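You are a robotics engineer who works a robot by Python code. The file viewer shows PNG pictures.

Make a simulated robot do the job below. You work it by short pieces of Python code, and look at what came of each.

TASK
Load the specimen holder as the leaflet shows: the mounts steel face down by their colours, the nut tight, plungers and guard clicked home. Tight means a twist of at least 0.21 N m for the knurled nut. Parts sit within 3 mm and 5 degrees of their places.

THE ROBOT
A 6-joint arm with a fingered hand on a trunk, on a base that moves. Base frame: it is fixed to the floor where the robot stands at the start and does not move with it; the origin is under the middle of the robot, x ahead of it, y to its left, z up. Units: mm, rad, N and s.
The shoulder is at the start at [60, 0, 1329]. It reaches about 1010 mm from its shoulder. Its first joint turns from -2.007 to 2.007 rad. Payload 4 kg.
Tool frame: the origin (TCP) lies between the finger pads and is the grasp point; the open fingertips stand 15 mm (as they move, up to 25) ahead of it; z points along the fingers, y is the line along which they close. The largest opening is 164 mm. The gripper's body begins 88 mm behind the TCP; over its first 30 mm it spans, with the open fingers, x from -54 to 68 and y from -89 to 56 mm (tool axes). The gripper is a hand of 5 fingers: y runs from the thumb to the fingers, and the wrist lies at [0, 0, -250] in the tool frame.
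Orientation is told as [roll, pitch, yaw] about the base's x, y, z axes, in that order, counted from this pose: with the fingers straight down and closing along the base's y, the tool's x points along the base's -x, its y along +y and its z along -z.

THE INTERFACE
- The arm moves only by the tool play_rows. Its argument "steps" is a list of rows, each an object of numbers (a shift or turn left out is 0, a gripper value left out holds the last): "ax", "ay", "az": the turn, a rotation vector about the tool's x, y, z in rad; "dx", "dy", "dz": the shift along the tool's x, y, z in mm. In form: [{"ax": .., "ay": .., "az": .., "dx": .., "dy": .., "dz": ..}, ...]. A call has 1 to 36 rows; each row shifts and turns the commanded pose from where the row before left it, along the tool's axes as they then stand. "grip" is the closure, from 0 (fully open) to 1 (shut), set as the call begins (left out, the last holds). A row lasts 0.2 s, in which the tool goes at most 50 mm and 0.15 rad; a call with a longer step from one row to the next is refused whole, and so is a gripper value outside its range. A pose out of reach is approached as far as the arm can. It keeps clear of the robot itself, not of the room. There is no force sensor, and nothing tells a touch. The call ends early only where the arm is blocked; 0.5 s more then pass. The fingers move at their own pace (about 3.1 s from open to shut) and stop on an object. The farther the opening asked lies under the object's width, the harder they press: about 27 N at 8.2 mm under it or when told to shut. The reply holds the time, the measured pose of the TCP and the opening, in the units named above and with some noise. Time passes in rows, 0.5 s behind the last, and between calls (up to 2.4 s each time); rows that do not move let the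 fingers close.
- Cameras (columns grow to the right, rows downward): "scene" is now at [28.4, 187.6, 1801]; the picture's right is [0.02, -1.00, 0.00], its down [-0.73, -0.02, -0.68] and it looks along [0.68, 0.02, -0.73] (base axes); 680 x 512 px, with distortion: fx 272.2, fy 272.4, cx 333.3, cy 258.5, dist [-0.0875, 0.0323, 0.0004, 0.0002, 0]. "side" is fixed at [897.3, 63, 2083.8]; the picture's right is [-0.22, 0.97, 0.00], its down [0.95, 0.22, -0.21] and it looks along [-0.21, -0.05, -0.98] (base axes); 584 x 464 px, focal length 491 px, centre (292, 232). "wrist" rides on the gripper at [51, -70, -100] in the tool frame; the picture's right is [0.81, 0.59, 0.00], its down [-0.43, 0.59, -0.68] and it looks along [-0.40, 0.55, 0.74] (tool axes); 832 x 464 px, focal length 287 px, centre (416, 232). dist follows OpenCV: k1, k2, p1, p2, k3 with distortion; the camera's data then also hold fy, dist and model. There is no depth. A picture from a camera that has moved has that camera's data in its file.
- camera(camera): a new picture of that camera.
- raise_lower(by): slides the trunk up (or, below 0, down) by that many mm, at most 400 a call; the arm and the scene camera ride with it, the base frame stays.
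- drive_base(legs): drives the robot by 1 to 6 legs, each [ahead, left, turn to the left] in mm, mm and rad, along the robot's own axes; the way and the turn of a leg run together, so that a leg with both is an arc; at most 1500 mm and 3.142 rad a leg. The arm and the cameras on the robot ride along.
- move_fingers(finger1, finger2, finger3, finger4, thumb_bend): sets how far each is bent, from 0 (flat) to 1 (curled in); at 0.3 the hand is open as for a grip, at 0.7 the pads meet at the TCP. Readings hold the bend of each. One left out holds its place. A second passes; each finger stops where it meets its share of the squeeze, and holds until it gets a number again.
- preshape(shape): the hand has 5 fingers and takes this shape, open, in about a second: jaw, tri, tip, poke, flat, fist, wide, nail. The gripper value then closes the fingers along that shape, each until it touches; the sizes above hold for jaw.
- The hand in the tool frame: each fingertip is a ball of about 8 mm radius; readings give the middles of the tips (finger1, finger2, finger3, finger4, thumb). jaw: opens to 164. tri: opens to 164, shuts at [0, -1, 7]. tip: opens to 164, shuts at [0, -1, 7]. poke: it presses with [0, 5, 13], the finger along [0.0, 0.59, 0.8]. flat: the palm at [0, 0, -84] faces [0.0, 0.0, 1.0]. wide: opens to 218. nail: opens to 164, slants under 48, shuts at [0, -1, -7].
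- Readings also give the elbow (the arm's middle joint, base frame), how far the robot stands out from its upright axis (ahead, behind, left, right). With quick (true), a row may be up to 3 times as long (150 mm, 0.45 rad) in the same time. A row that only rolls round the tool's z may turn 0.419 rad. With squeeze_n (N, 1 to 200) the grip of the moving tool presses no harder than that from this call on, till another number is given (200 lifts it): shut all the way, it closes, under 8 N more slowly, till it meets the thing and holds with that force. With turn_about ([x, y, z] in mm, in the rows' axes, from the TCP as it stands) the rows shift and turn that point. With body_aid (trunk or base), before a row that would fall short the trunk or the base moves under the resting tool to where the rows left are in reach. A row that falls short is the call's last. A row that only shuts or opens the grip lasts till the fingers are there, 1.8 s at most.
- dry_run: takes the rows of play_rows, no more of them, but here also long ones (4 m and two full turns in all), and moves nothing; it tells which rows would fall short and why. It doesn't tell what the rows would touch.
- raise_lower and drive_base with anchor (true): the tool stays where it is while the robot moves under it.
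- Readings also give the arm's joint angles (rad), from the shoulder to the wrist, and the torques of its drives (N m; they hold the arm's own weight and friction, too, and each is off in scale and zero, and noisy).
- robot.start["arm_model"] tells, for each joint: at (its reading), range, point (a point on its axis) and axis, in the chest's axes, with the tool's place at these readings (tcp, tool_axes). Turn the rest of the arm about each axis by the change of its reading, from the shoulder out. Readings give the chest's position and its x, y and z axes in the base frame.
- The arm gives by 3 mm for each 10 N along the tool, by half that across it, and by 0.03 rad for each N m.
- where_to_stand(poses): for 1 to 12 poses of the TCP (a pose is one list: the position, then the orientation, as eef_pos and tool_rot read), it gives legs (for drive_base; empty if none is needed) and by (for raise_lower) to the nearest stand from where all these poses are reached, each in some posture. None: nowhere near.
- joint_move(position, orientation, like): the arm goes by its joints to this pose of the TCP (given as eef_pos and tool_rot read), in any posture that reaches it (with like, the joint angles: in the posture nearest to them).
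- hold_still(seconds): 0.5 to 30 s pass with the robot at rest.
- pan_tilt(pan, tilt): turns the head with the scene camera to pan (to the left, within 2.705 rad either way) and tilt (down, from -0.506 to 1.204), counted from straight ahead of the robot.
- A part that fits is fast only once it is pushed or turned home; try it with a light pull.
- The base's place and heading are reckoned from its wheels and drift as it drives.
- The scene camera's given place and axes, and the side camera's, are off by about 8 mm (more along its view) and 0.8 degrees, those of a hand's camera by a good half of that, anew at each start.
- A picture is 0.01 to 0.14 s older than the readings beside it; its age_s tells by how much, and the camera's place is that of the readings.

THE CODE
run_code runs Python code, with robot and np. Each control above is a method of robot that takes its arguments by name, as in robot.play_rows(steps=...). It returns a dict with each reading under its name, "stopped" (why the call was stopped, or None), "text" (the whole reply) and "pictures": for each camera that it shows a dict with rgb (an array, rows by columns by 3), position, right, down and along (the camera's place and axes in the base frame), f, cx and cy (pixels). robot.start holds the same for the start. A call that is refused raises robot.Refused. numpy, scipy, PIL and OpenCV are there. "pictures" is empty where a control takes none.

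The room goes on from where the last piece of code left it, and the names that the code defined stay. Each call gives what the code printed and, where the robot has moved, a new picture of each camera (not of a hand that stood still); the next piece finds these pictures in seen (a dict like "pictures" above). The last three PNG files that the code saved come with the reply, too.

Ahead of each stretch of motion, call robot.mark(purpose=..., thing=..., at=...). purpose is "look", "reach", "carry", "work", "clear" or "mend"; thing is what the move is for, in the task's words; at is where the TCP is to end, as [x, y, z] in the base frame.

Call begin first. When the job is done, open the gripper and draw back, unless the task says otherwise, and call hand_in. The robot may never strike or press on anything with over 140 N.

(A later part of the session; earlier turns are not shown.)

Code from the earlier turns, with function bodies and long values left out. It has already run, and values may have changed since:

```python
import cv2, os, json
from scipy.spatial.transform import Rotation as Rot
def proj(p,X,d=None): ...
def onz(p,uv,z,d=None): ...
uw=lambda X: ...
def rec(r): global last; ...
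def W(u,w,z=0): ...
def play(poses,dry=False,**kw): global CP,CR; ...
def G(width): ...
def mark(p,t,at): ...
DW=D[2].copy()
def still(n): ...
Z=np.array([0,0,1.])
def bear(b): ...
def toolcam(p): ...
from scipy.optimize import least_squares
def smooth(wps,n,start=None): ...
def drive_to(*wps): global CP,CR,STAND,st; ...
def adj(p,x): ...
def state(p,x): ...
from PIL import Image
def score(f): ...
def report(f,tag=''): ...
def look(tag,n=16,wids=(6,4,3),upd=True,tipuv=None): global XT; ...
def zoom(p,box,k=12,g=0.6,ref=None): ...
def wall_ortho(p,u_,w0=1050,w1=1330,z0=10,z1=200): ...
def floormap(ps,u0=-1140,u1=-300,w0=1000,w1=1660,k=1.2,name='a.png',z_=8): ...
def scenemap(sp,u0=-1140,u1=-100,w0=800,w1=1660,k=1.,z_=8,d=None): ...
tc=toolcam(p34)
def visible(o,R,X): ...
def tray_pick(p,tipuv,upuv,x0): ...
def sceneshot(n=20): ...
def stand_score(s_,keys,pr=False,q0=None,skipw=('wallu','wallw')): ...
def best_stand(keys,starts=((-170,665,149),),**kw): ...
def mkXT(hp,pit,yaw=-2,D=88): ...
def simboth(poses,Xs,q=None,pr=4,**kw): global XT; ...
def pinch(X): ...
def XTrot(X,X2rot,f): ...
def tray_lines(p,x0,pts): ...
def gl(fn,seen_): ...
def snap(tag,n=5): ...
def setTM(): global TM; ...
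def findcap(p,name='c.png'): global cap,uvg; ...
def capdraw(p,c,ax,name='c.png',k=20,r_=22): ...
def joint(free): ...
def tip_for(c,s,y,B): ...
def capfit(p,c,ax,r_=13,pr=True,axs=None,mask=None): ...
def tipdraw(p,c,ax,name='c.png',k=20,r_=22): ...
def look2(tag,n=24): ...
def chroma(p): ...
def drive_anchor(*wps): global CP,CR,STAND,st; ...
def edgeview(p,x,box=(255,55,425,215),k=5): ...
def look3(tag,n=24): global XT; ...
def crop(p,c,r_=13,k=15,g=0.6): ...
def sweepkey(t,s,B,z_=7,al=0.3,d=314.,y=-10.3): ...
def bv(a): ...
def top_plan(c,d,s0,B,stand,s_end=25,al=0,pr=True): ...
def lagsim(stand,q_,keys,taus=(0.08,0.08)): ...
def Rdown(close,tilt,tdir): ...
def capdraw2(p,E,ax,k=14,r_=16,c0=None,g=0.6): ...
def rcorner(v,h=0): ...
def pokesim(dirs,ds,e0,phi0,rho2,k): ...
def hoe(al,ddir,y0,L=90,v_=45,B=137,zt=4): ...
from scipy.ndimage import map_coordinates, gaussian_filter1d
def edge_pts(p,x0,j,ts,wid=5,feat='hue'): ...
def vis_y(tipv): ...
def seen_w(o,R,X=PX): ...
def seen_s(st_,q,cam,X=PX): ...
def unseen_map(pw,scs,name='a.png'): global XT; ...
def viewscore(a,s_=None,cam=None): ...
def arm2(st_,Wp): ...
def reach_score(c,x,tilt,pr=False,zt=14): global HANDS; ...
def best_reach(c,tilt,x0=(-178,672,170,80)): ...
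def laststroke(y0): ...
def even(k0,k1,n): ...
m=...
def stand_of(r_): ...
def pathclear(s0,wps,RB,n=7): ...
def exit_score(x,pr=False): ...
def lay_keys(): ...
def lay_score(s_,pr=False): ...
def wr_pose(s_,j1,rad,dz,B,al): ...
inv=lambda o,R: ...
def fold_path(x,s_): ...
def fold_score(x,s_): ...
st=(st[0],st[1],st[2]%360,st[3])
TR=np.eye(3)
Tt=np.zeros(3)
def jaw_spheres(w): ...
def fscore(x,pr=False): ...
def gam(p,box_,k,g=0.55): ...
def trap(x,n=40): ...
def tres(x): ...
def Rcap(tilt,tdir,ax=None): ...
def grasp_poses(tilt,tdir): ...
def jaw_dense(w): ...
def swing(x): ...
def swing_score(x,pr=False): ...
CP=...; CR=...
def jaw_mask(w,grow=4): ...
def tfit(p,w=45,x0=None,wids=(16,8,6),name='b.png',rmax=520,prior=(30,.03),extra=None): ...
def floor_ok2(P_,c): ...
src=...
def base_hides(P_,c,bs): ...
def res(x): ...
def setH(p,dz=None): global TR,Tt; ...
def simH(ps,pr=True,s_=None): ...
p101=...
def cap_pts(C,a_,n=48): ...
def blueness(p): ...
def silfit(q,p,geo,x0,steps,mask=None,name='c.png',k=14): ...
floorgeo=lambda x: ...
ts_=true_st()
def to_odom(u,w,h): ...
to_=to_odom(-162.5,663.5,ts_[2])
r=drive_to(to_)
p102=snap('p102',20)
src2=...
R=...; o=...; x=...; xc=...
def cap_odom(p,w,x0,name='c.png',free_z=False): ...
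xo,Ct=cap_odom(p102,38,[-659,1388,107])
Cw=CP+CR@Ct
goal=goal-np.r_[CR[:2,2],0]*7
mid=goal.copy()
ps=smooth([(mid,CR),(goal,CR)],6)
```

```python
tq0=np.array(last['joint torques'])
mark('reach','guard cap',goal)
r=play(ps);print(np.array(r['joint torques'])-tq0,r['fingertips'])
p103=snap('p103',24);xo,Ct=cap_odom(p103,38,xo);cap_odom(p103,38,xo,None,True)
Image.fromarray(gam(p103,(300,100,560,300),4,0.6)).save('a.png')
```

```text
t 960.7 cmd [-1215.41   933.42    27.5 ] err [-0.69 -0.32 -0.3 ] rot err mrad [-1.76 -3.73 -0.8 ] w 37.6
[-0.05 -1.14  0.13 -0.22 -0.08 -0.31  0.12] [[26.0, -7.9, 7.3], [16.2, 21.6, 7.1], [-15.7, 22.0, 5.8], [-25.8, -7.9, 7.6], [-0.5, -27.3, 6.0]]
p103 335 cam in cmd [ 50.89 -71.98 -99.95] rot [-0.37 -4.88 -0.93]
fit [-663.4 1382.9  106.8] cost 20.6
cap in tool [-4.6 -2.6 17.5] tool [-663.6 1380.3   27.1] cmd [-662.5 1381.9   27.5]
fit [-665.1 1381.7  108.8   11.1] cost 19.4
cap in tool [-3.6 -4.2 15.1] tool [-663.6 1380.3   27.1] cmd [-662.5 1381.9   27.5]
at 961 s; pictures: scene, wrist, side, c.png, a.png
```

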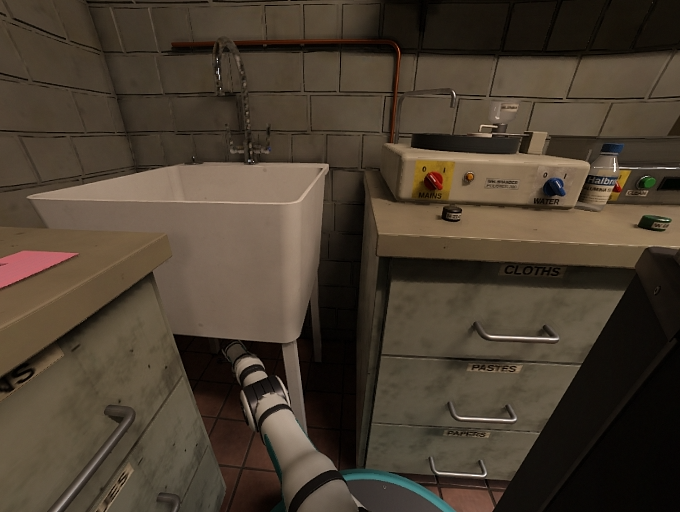

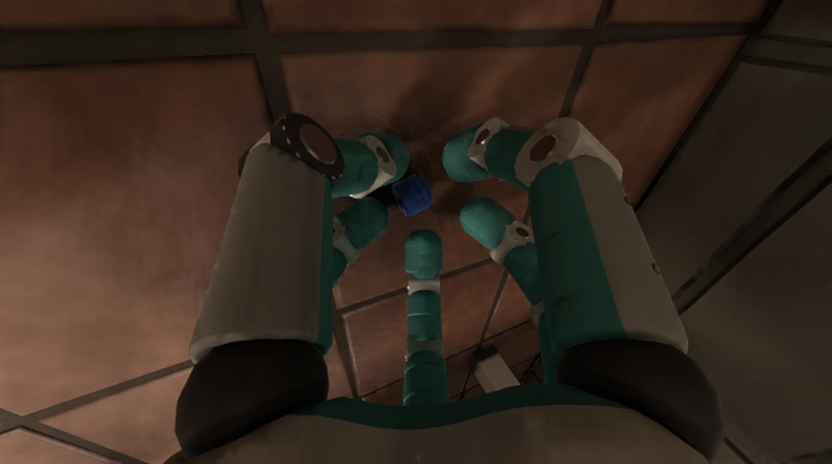

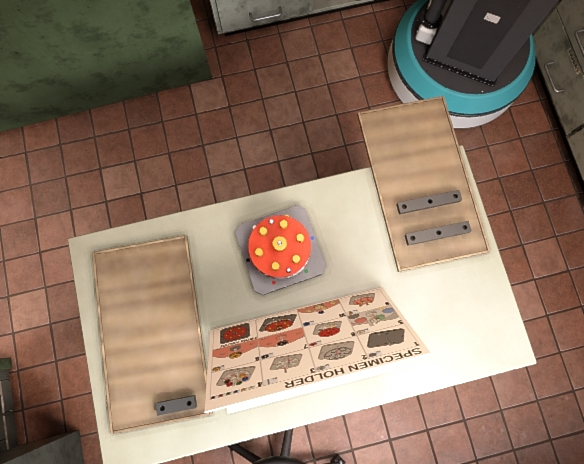

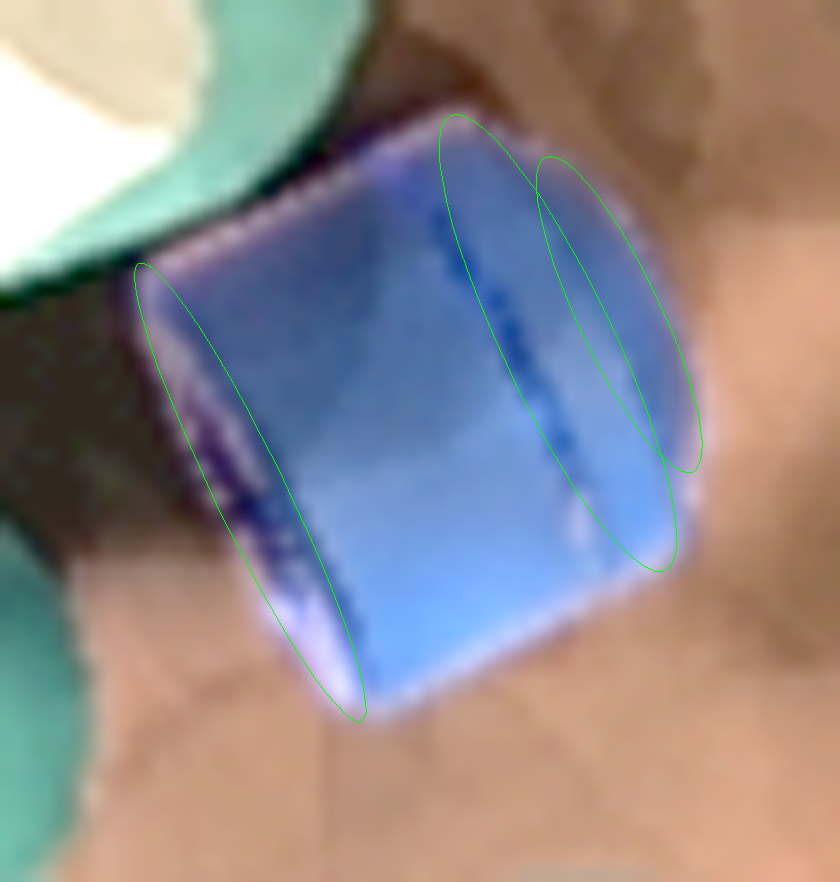

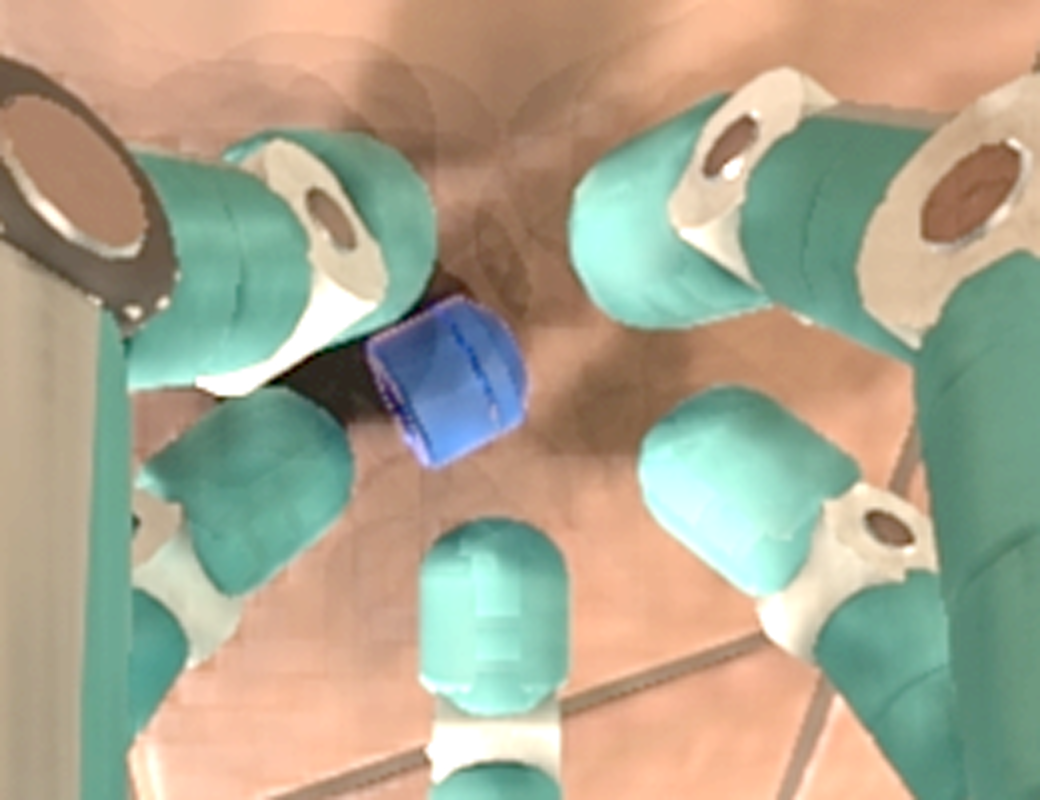

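```python
mark('reach','guard cap',CP-Z*5)
r=play([(CP-Z*d,CR) for d in (0.5,2,3.5,4.2)],grip=G(24),squeeze_n=5);print(r['fingertips'],np.array(r['joint torques'])-tq0)
p104=snap('p104',24);xo,Ct=cap_odom(p104,24,xo)
Image.fromarray(gam(p104,(320,110,530,280),5,0.6)).save('a.png')
```

```text
t 962.2 cmd [-1215.41   933.42    23.3 ] err [-0.69 -0.22  1.1 ] rot err mrad [-0.48  2.21  0.55] w 23.3
[[17.9, -6.0, 6.9], [10.9, 15.4, 5.6], [-12.2, 16.3, 5.9], [-17.6, -6.2, 6.6], [-0.4, -19.8, 6.8]] [ 0.14 -0.67  0.1  -0.37 -0.08 -0.19  0.04]
p104 336 cam in cmd [  52.11  -70.16 -101.65] rot [-0.81 -4.36 -0.08]
fit [-665.  1382.8  113.2] cost 82.9
cap in tool [-3.4 -4.8 15.4] tool [-662.9 1381.5   25.3] cmd [-662.5 1381.9   23.3]
at 962 s; pictures: scene, wrist, side, c.png, a.png
```

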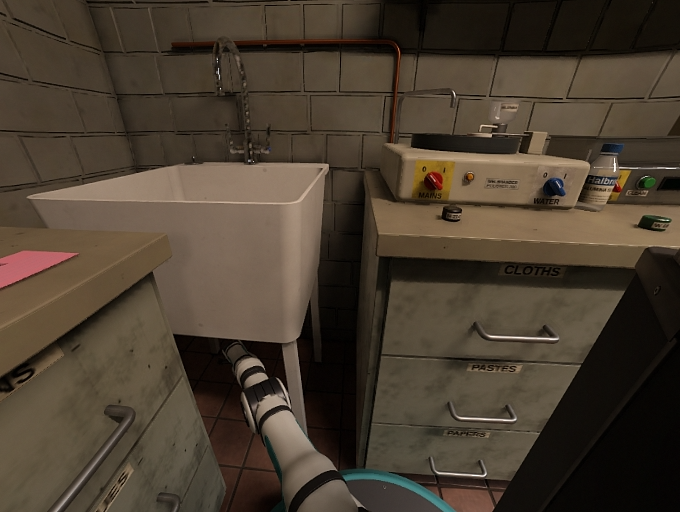

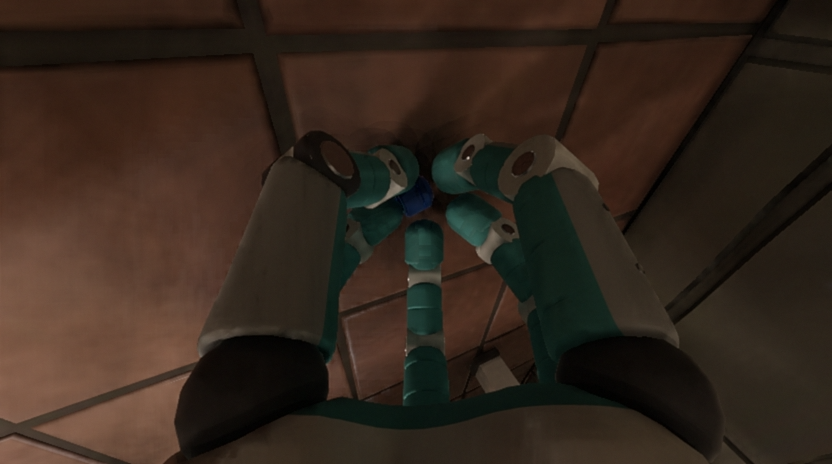

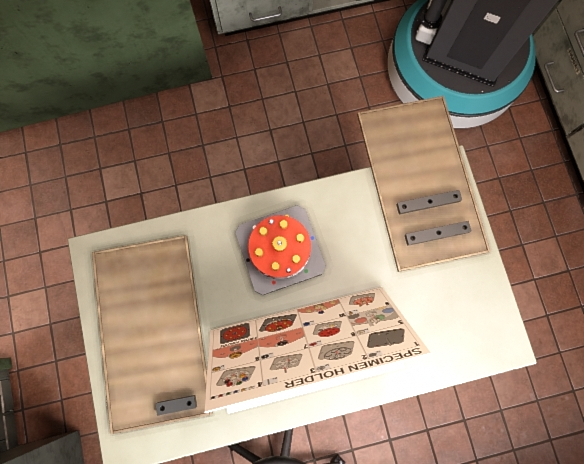

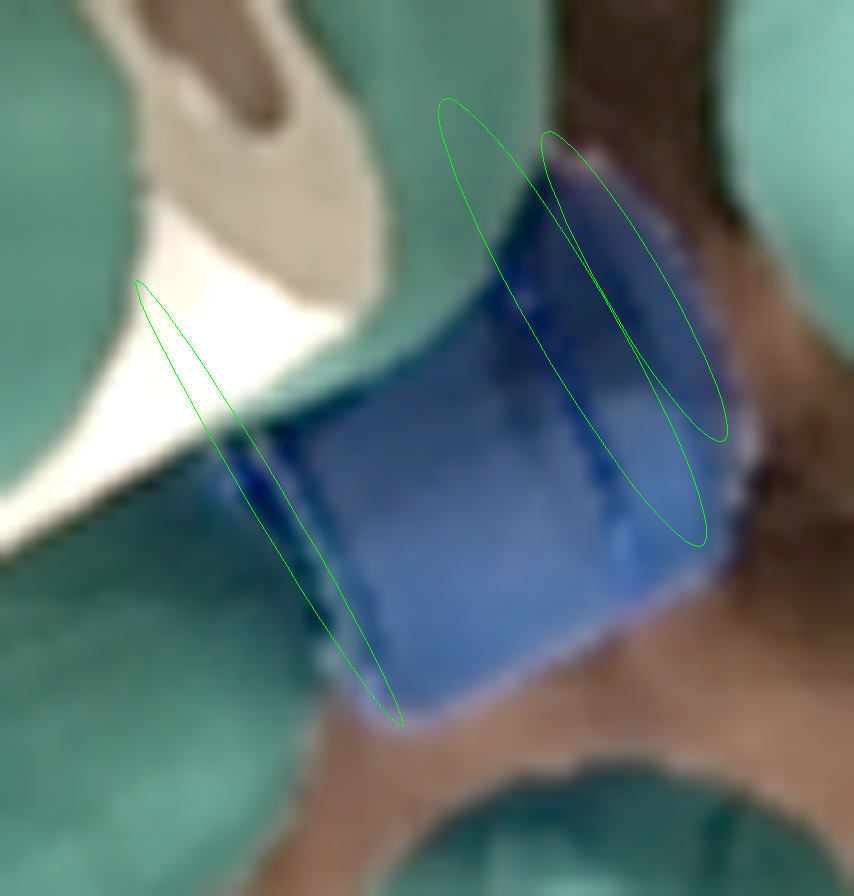

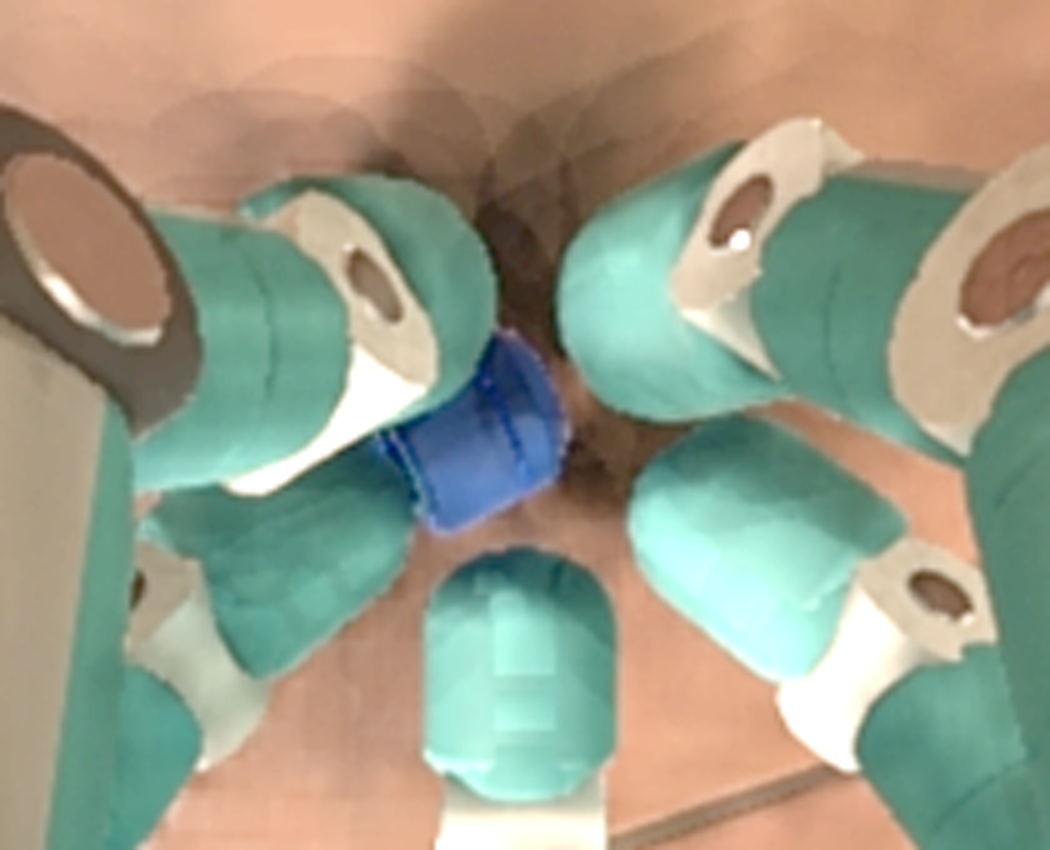

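```python
cen=CP+CR[:,2]*6.3;print(uw(cen))
Rn=TR.T@Rcap(21.5,103,108.);cen2=cen.copy();cen2[2]=14.3;goal=cen2-Rn[:,2]*6.3
ps=smooth([(goal,Rn)],4);w_,ok=simH(ps)
if ok and w_>22:
    r=play(ps);print(r['fingertips'],np.array(r['joint torques'])-tq0)
    r=play(still(1),grip=1.0,squeeze_n=5);print(r['fingertips'],np.array(r['joint torques'])-tq0)
    p105=snap('p105',24);Image.fromarray(gam(p105,(340,120,510,260),6,0.6)).save('a.png')
```

```text
[-662.71 1384.53   17.58]
[-648. 1384.   23.] [ 17.  96.  22. -18.  43.  99.] elbow-l1 35 fore0-l1 39 wrist-pipe 46
[-648. 1384.   22.] [ 18.  97.  19. -15.  45.  97.] elbow-l1 33 fore0-l1 35 wrist-pipe 45
[-648. 1385.   21.] [ 18. 101.  12. -12.  48.  95.] fore0-l1 31 elbow-l1 34 wrist-pipe 44
[-648. 1385.   20.] [ 18. 101.  12. -11.  48.  95.] fore0-l1 29 elbow-l1 33 wrist-pipe 44
worst (np.float64(17.46661010336568), 'ik') every row is in reach
at 962 s; pictures: scene, wrist, side
```

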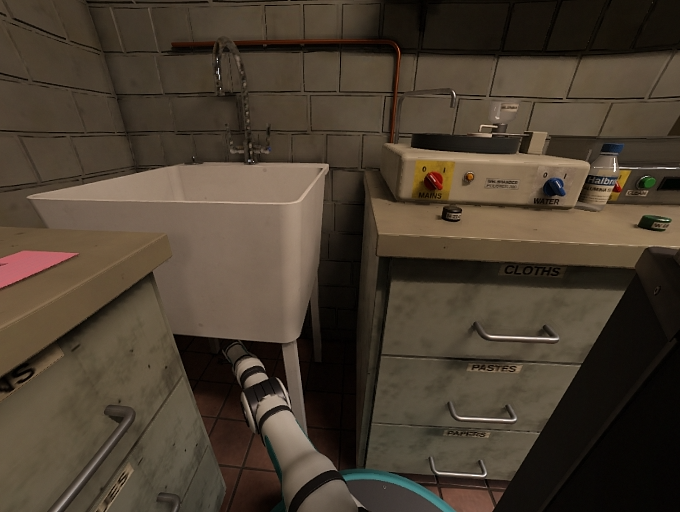

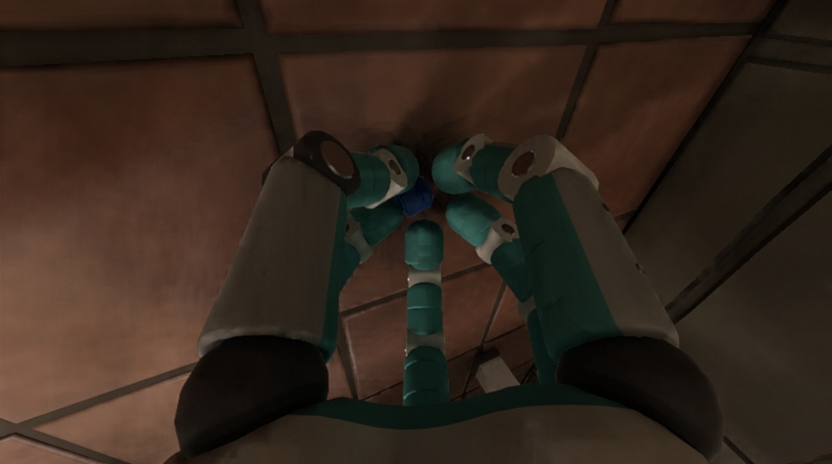

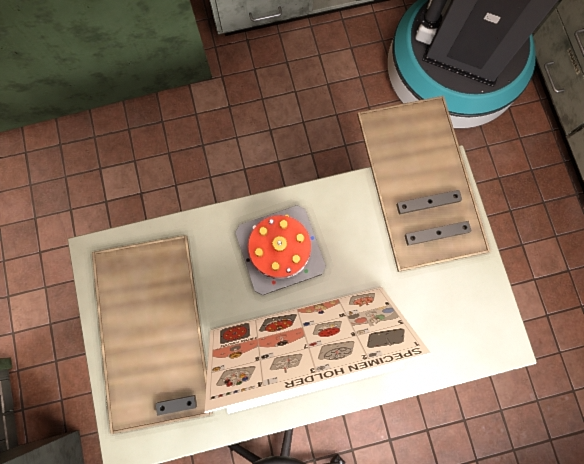

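```python
Rn=TR.T@Rcap(23.2,103,108.);cen2=cen.copy();cen2[2]=14.9;goal=cen2-Rn[:,2]*6.3
ps=smooth([(goal,Rn)],4);w_,ok=simH(ps)
if ok and w_>22:
    r=play(ps);print(r['fingertips'],np.array(r['joint torques'])-tq0)
    r=play(still(1),grip=1.0,squeeze_n=5);print(r['fingertips'],np.array(r['joint torques'])-tq0)
    p105=snap('p105',24);Image.fromarray(gam(p105,(340,120,510,260),6,0.6)).save('a.png')
```

```text
[-648. 1384.   23.] [ 17.  95.  23. -18.  42.  99.] elbow-l1 35 fore0-l1 39 wrist-pipe 47
[-648. 1384.   22.] [ 18.  95.  24. -16.  41.  99.] elbow-l1 32 fore0-l1 36 wrist-pipe 46
[-648. 1384.   21.] [ 18.  94.  24. -14.  41.  98.] elbow-l1 30 fore0-l1 32 wrist-pipe 46
[-648. 1384.   21.] [ 18.  94.  24. -13.  41.  98.] elbow-l1 29 fore0-l1 31 wrist-pipe 46
worst (29.051989218684774, 'elbow', 'l1') every row is in reach

t 963.4 cmd [-1215.2    933.77    20.69] err [-1.3  -0.77 -0.19] rot err mrad [ 0.44  0.81 -2.21] w 23.4
[[17.9, -6.0, 6.9], [11.1, 16.0, 5.9], [-12.2, 16.3, 5.9], [-18.9, -6.0, 5.8], [-0.4, -19.8, 6.8]] [ 0.03  0.41 -0.38 -0.49  0.26 -0.11  0.11]
t 964.5 cmd [-1215.2    933.77    20.69] err [-1.7  -0.67 -0.19] rot err mrad [ 0.44  0.81 -2.21] w 12.6
[[12.0, -3.7, 5.9], [8.2, 11.4, 5.5], [-9.5, 12.7, 6.1], [-14.2, -4.4, 6.6], [0.2, -13.7, 6.8]] [ 0.05  0.36 -0.46  0.3   0.19 -0.12  0.04]
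p105 337 cam in cmd [  51.86  -70.   -100.94] rot [-0.88 -2.96 -1.1 ]
at 964 s; pictures: scene, wrist, side, a.png
```

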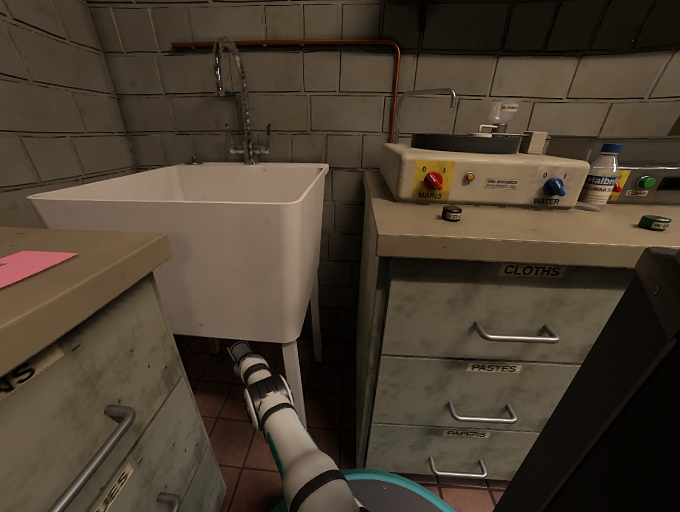

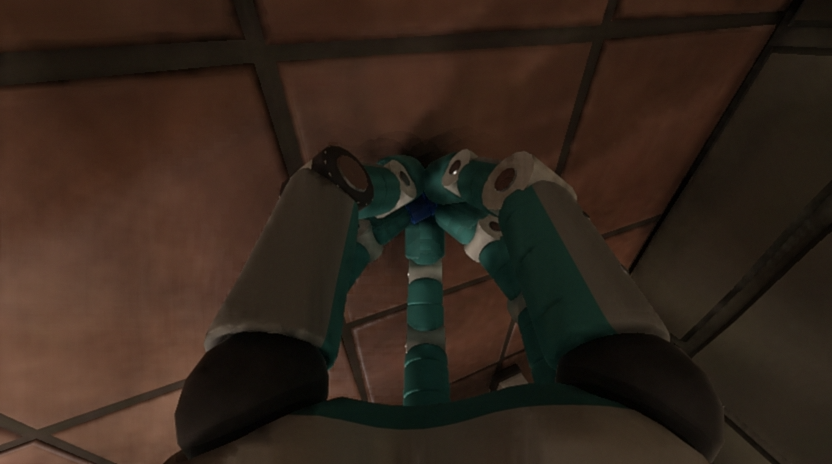

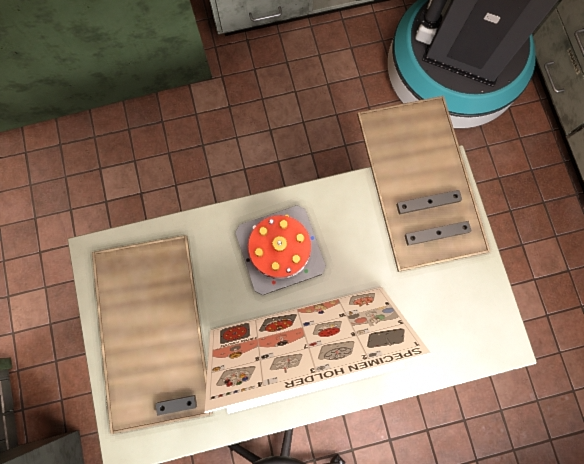

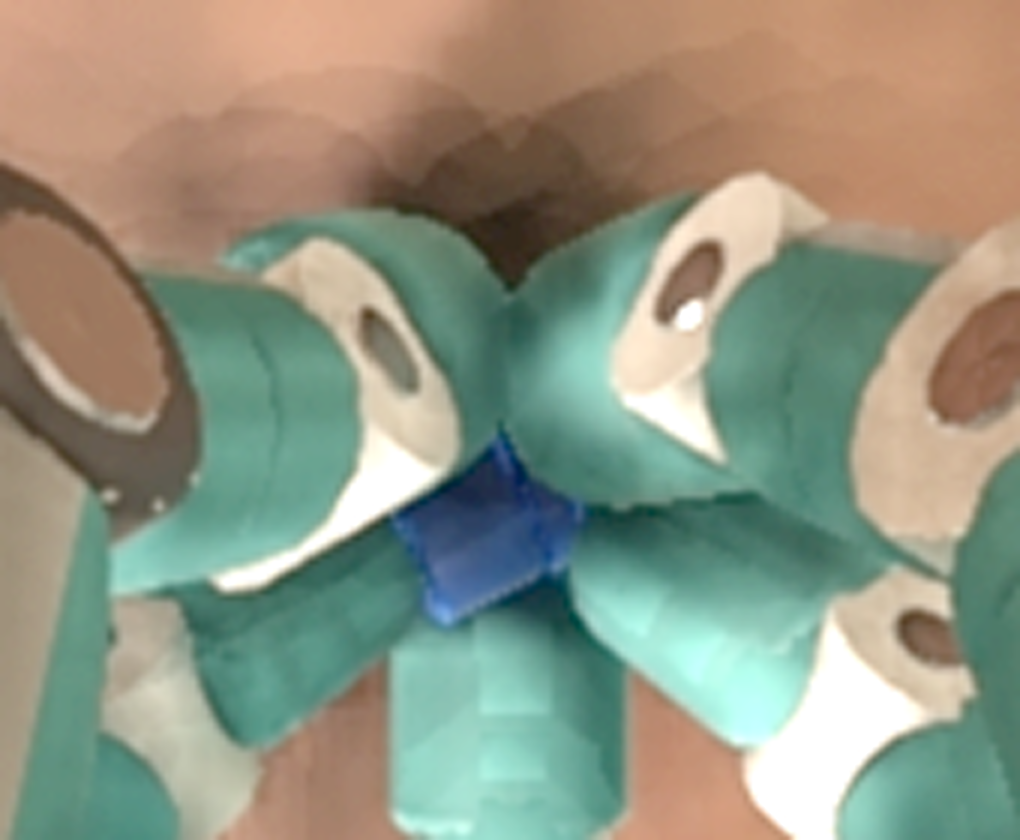

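```python
cen0=CP+CR[:,2]*6.3;Wr=CP-CR[:,2]*250;R23=CR.copy();Rv=TR.T@Rcap(0,0,108.)
def drag_pose(s,h):
    R=Rot.from_rotvec(Rot.from_matrix(Rv@R23.T).as_rotvec()*s).as_matrix()@R23
    c=Wr+W(-7,-9,0)*s+R[:,2]*256.3;c[2]=h;return c-R[:,2]*6.3,R
simH([drag_pose(s,15.9-2.5*s) for s in np.linspace(0.05,1,9)])
ps=[drag_pose(s,14.9+min(1,s*12)-2.5*s) for s in (0.02,0.06,0.11,0.16,0.195,0.21)]
mark('carry','guard cap',drag_pose(1,13.4)[0])
r=play(ps);print(r['fingertips'])
p106=snap('p106',24);Image.fromarray(np.hstack([gam(p,(370,150,480,250),6,0.6) for p in (p105,p106)])).save('a.png')
```

```text
[-647. 1379.   22.] [ 18.  93.  26. -12.  41.  97.] elbow-l1 28 fore0-l1 31 wrist-pipe 43
[-645. 1367.   21.] [ 18.  92.  28. -11.  43.  96.] elbow-l1 28 fore0-l1 32 wrist-pipe 39
[-644. 1355.   21.] [18. 91. 29. -9. 45. 95.] elbow-l1 28 fore0-l1 33 wrist-pipe 36
[-642. 1343.   21.] [18. 90. 30. -7. 47. 94.] elbow-l1 29 wrist-pipe 33 fore0-l1 34
[-640. 1330.   21.] [18. 90. 31. -6. 49. 93.] elbow-l1 29 wrist-pipe 31 fore-pipe 34
[-638. 1318.   21.] [18. 89. 32. -4. 52. 92.] wrist-pipe 29 elbow-l1 30 fore-pipe 33
[-636. 1305.   20.] [18. 89. 32. -3. 54. 91.] wrist-pipe 28 elbow-l1 30 fore-pipe 33
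[-634. 1292.   20.] [18. 88. 33. -1. 56. 91.] wrist-pipe 28 elbow-l1 31 fore-pipe 33
[-633. 1280.   20.] [17. 88. 33. -0. 59. 90.] wrist-pipe 28 elbow-l1 31 fore-pipe 33
worst (28.23808164060634, 'wrist', 'pipe') every row is in reach

t 966.5 cmd [-1202.7    916.36    21.36] err [-2.3   0.44  0.14] rot err mrad [-2.21  1.42 -0.24] w 12.2
[[12.0, -3.7, 5.9], [8.2, 11.4, 5.5], [-7.9, 13.1, 6.5], [-13.9, -3.6, 7.0], [0.2, -13.7, 6.8]]
p106 338 cam in cmd [ 51.25 -70.02 -99.56] rot [-0.71 -3.66  0.38]
at 967 s; pictures: scene, wrist, side, a.png
```

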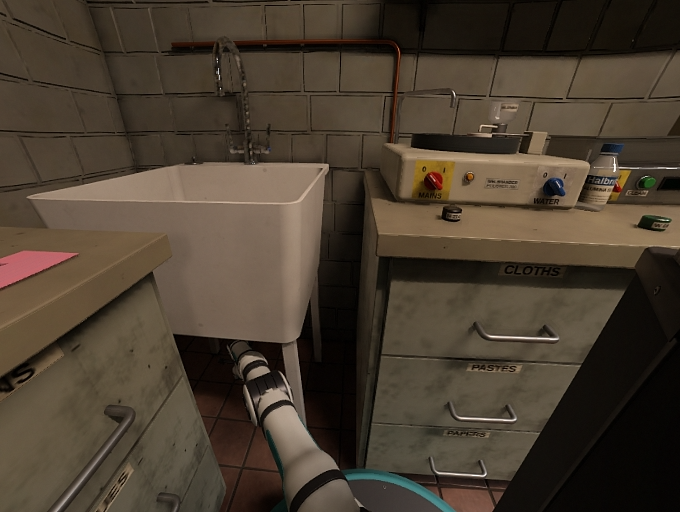

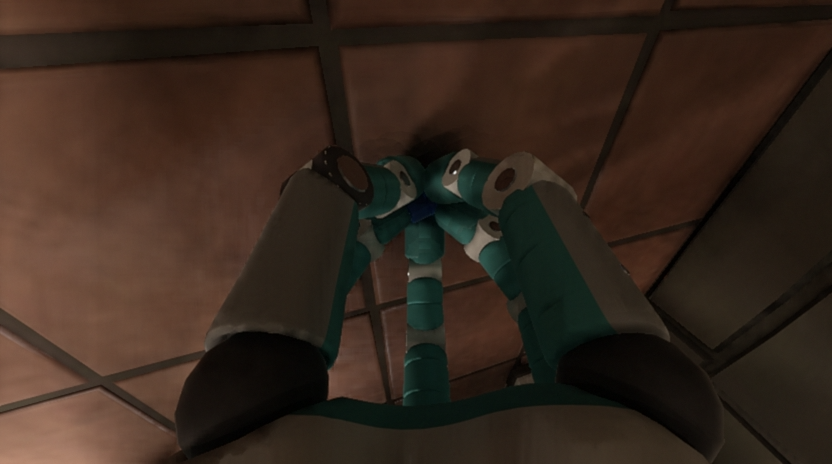

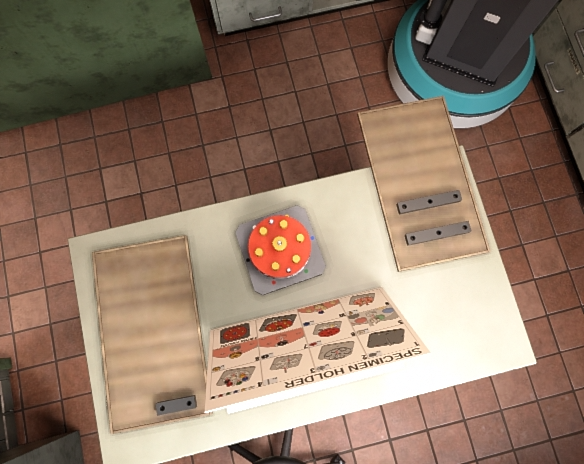

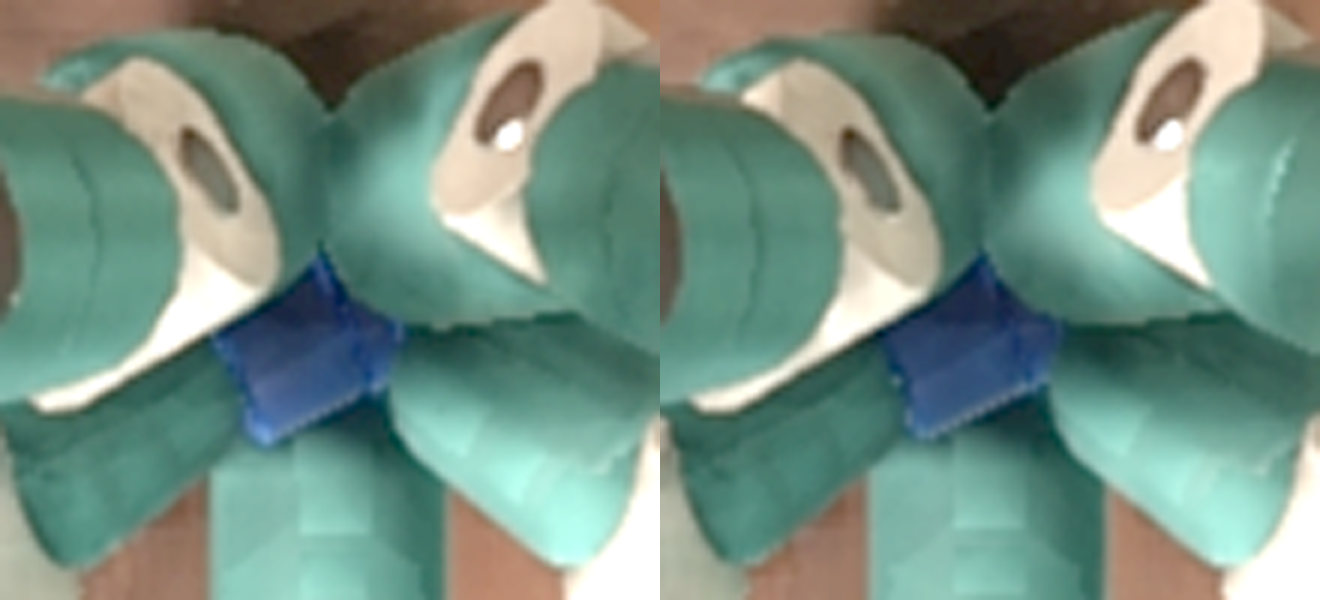

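```python
ss_=0.21+0.79*(1-np.cos(np.linspace(0,np.pi,13)[1:]))/2
ps=[drag_pose(s,15.3-2.8*(s-0.21)/0.79) for s in ss_]
r=play(ps);print(r['fingertips'],np.array(r['joint torques']))
p107=snap('p107',24);Image.fromarray(np.hstack([gam(p,(370,150,480,250),6,0.6) for p in (p106,p107)])).save('a.png')
```

```text
t 969.3 cmd [-1153.16   847.92    18.8 ] err [-1.74  0.78  1.8 ] rot err mrad [7.15 0.94 3.02] w 12.3
[[12.0, -3.7, 5.9], [7.4, 9.8, 6.1], [-7.8, 13.0, 6.3], [-12.4, -4.2, 6.8], [0.2, -13.7, 6.8]] [  0.34 -24.75   0.95  -6.91   0.41   0.73   0.09]
p107 339 cam in cmd [  51.83  -70.81 -102.8 ] rot [-4.16 -1.65 -2.46]
at 969 s; pictures: scene, wrist, side, a.png
```

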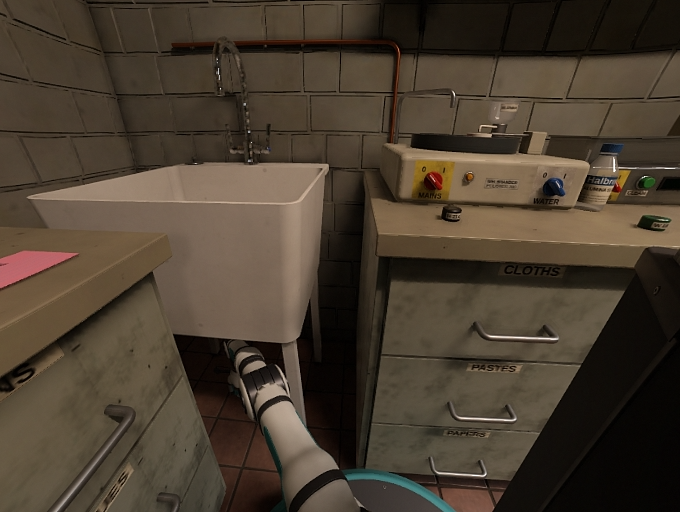

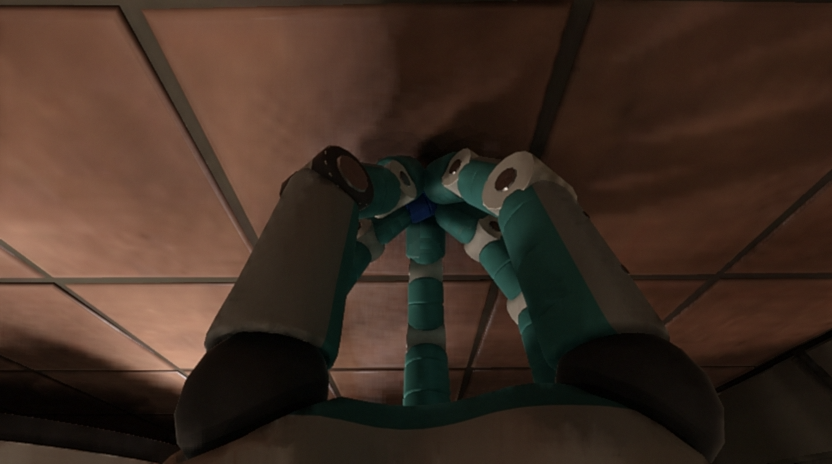

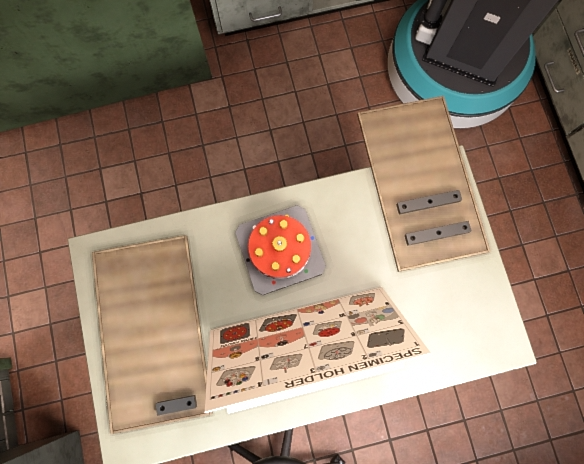

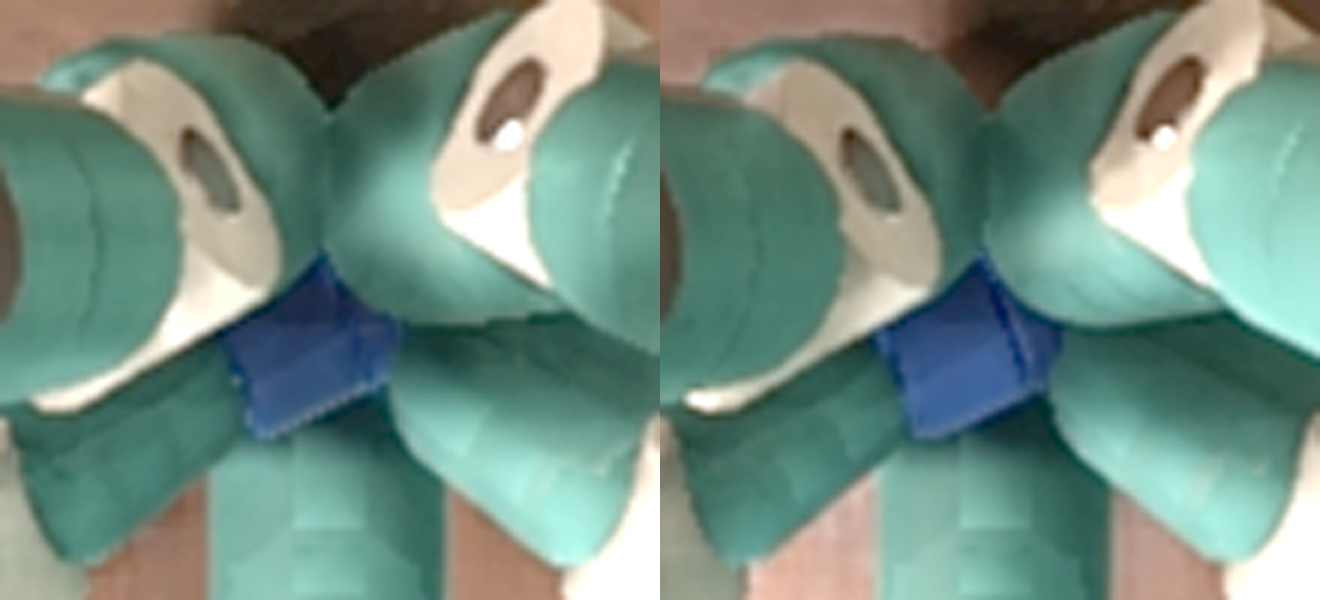

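```python
mark('reach','guard cap',CP-Z*3.5)
r=play([(CP+Z*d,CR) for d in (0.8,0.6,-1,-2.6,-3.4)],grip=G(26));print(r['fingertips'],np.array(r['joint torques']))
p108=snap('p108',24)
def cap_tool(p,w,x0,steps=(1.5,1.5,1.5,5,5),name='c.png',zs=None):
    "x: centre in the tool, bearing of the closed end in the tool's xy (deg), its lean toward +z (deg)"
    f=p['rgb'].astype(float);teal=cv2.dilate(((f[:,:,1]>1.25*f[:,:,0])&(f[:,:,1]>0.8*f[:,:,2])|((f.min(2)>0.62*f.max(2))&jaw_mask(w,0))).astype(np.uint8),np.ones((2,2),np.uint8))>0
    free=[i for i,s_ in enumerate(steps) if s_];x0=np.array(x0,float)
    def full(y): x=x0.copy();x[free]=y;return x
    def geo(y): x=full(y);a,b=np.radians(x[3:5]);return x[:3],np.array([np.cos(a)*np.cos(b),np.sin(a)*np.cos(b),np.sin(b)])
    return full(silfit(toolcam(p),p,geo,x0[free],np.array(steps)[free],mask=teal,name=name))
xt=cap_tool(p108,26,[0,0,6.8,18,0],(1.5,1.5,0,5,0));cap_tool(p108,26,xt,name=None)
Image.fromarray(gam(p108,(330,120,520,280),5,0.6)).save('a.png')
```

```text
t 971.4 cmd [-1153.16   847.92    15.4 ] err [0.86 0.28 1.4 ] rot err mrad [ 2.7  -3.57  0.04] w 25.6
[[20.0, -5.8, 6.9], [13.1, 17.0, 7.1], [-11.2, 16.9, 6.7], [-19.8, -7.0, 6.7], [0.1, -21.6, 6.7]] [  0.71 -28.82   1.14 -10.21   0.01  -0.13   0.06]
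p108 340 cam in cmd [  49.51  -70.78 -101.  ] rot [-3.24 -5.89 -0.35]
fit [-1.9 -2.2 -1. ] cost 54.9
fit [  8.3 -21.6 -23.5  14.1 -35.6] cost 27.9
at 971 s; pictures: scene, wrist, side, c.png, a.png
```

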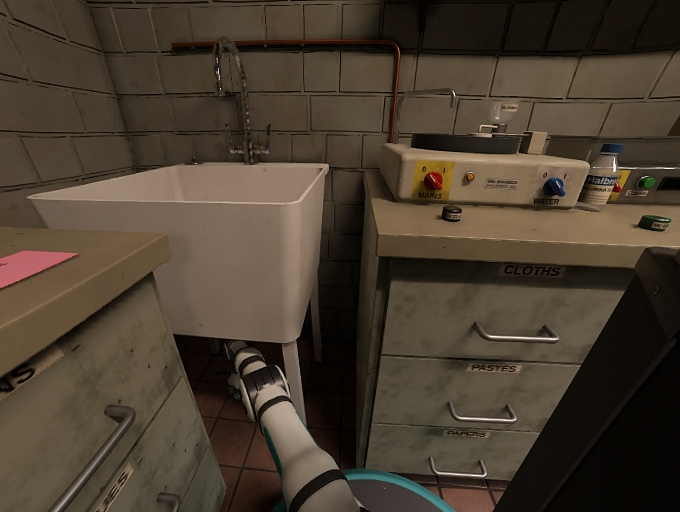

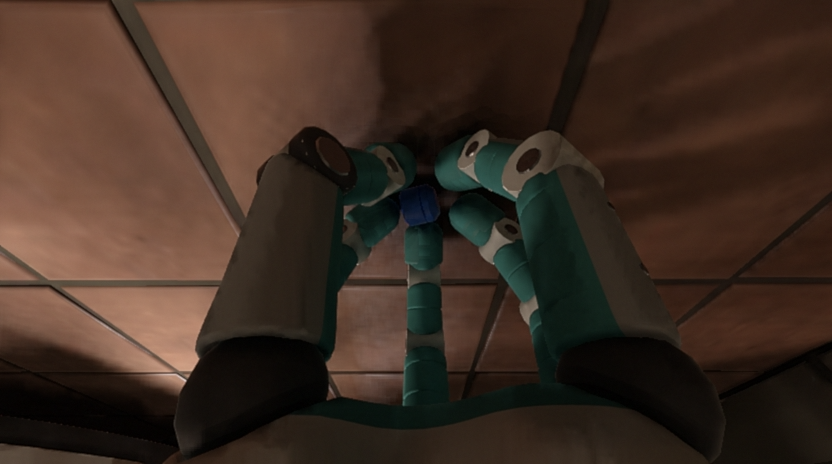

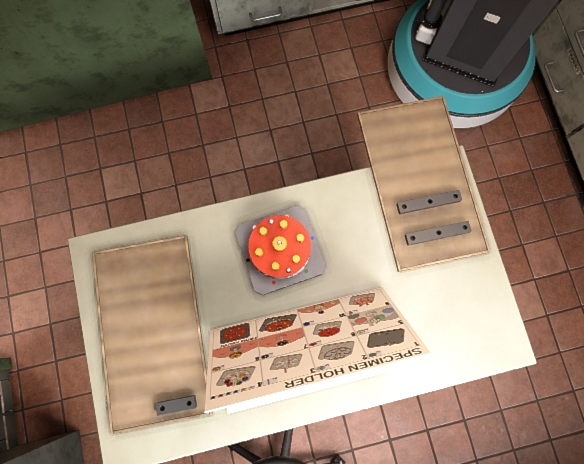

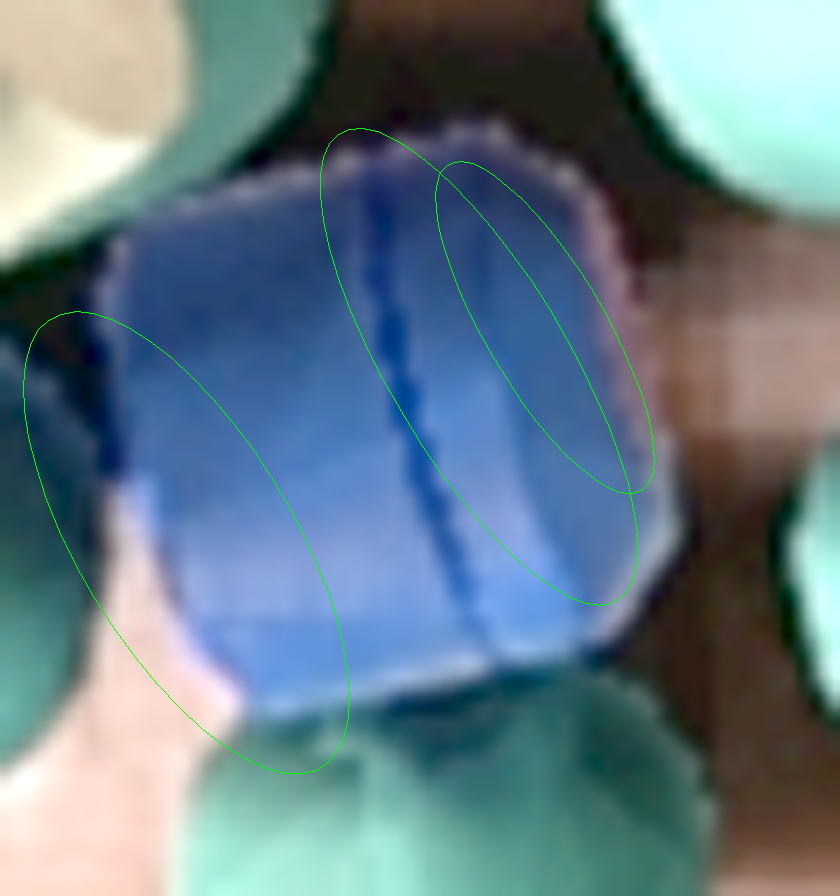

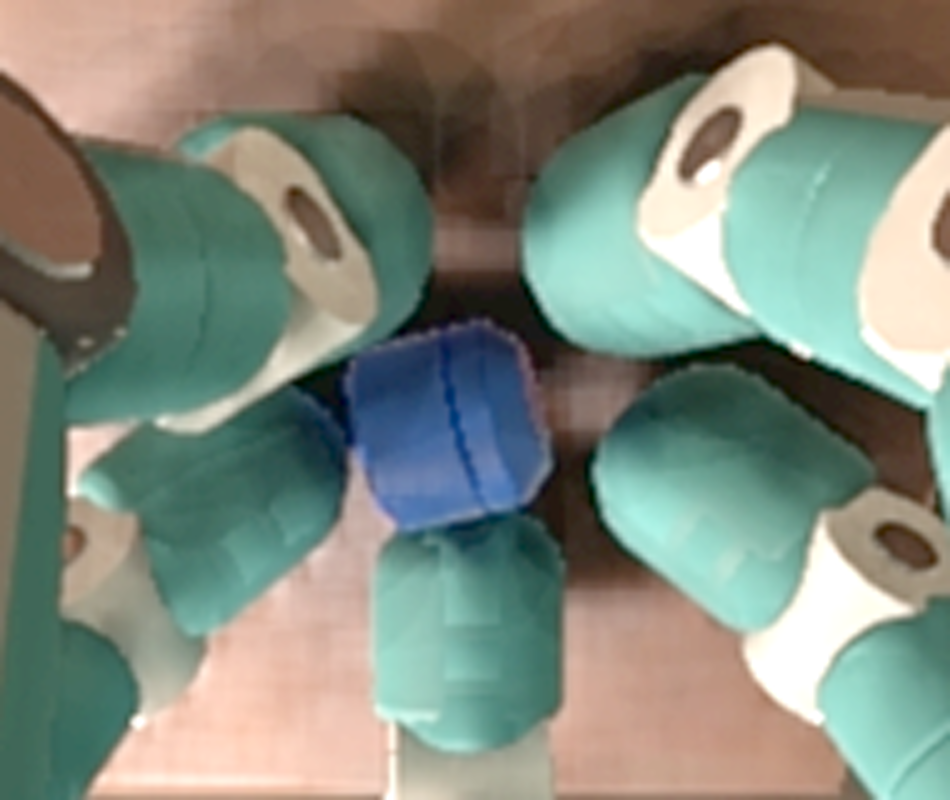

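```python
def zavg(n=12):
    rs=[robot.camera(camera='side') for i in range(n)];return np.mean([a['eef_pos'] for a in rs],0),np.mean([a['joint torques'] for a in rs],0)
print(zavg())
tc=toolcam(p108);print(onz(tc,np.array([419.6,204.7]),7.5,DW))
r=play([(CP-Z*d,CR) for d in (1.2,2.2)]);print(r['fingertips'],np.array(r['joint torques']))
p109=snap('p109',24);Image.fromarray(np.hstack([gam(p,(350,130,500,270),5,0.6) for p in (p108,p109)])).save('a.png')
m=lambda p:cv2.GaussianBlur(p['rgb'].astype(np.float32).mean(2),(0,0),1)
for b in [(20,265,200,300),(600,262,800,300),(430,270,520,296)]:
    a0,a1=[m(p)[b[1]:b[3],b[0]:b[2]].mean(1) for p in (p108,p109)];f=lambda a:(lambda i:i+0.5*(a[i-1]-a[i+1])/(a[i-1]-2*a[i]+a[i+1]))(a.argmin());print(f(a1)-f(a0))
print([proj(tc,np.array([[-0.59*d,0.81*d,z_]]),DW)[0,1] for d in (75,) for z_ in (16,15)])
```

```text
Traceback (most recent call last):
  File "code673", line 3, in <module>
    print(zavg())
          ~~~~^^
  File "code673", line 2, in zavg
    rs=[robot.camera(camera='side') for i in range(n)];return np.mean([a['eef_pos'] for a in rs],0),np.mean([a['joint torques'] for a in rs],0)
                                                                       ~^^^^^^^^^^^
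KeyError: 'eef_pos'
at 971 s; pictures: none, as the robot has not moved
```

```python
tc=toolcam(p108);print(onz(tc,np.array([419.6,204.7]),7.5,DW))
r=play([(CP-Z*d,CR) for d in (1.2,2.2)]);print(r['fingertips'],np.array(r['joint torques']))
p109=snap('p109',24);Image.fromarray(np.hstack([gam(p,(350,130,500,270),5,0.6) for p in (p108,p109)])).save('a.png')
def floor_shift(pa,pb,w=26,h=16.):
    "camera shift between two pictures from the floor's texture (tool axes)"
    tc=toolcam(pa);M=~jaw_mask(w,8);M[340:]=0;M[:,:6]=0;M[:6]=0;M[:,-6:]=0;M[90:300,300:560]=0
    F=lambda p:(lambda g:cv2.GaussianBlur(g,(0,0),1.2)-cv2.GaussianBlur(g,(0,0),7))(np.log((p['rgb'][:,:,0]+2.)/(p['rgb'][:,:,1]+2.)).astype(np.float32))
    A,B=F(pa),F(pb);yy,xx=np.nonzero(M&(np.abs(A)>0.02));yy,xx=yy[::4],xx[::4];X=np.array([onz(tc,np.array([a+.5,b+.5]),h,DW) for a,b in zip(xx,yy)])
    def res(x): uv=proj(tc,(X-x[:3])@Rot.from_rotvec(x[3:]).as_matrix(),DW)-0.5;return np.r_[map_coordinates(B,uv.T[::-1],order=1)-A[yy,xx],x[3:]*3]
    return least_squares(res,np.zeros(6),x_scale=[1,1,1,.005,.005,.005],loss='soft_l1',f_scale=0.02).x
print('tool moved',floor_shift(p108,p109))
```

```text
[-1.11 -2.02  7.5 ]
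t 971.9 cmd [-1153.16   847.92    13.2 ] err [0.56 0.38 3.5 ] rot err mrad [ 1.81 -5.36  0.04] w 25.6
[[20.0, -5.8, 6.9], [12.2, 16.9, 7.0], [-11.2, 16.9, 6.7], [-19.8, -7.0, 6.7], [0.1, -21.6, 6.7]] [  1.56 -26.36   0.71  -9.24   0.01  -0.34  -0.04]
p109 341 cam in cmd [  49.82  -70.82 -103.1 ] rot [-3.23 -6.96 -0.44]
tool moved [ 0.25  0.05  0.04 -0.   -0.   -0.  ]
at 972 s; pictures: scene, wrist, side, a.png
```

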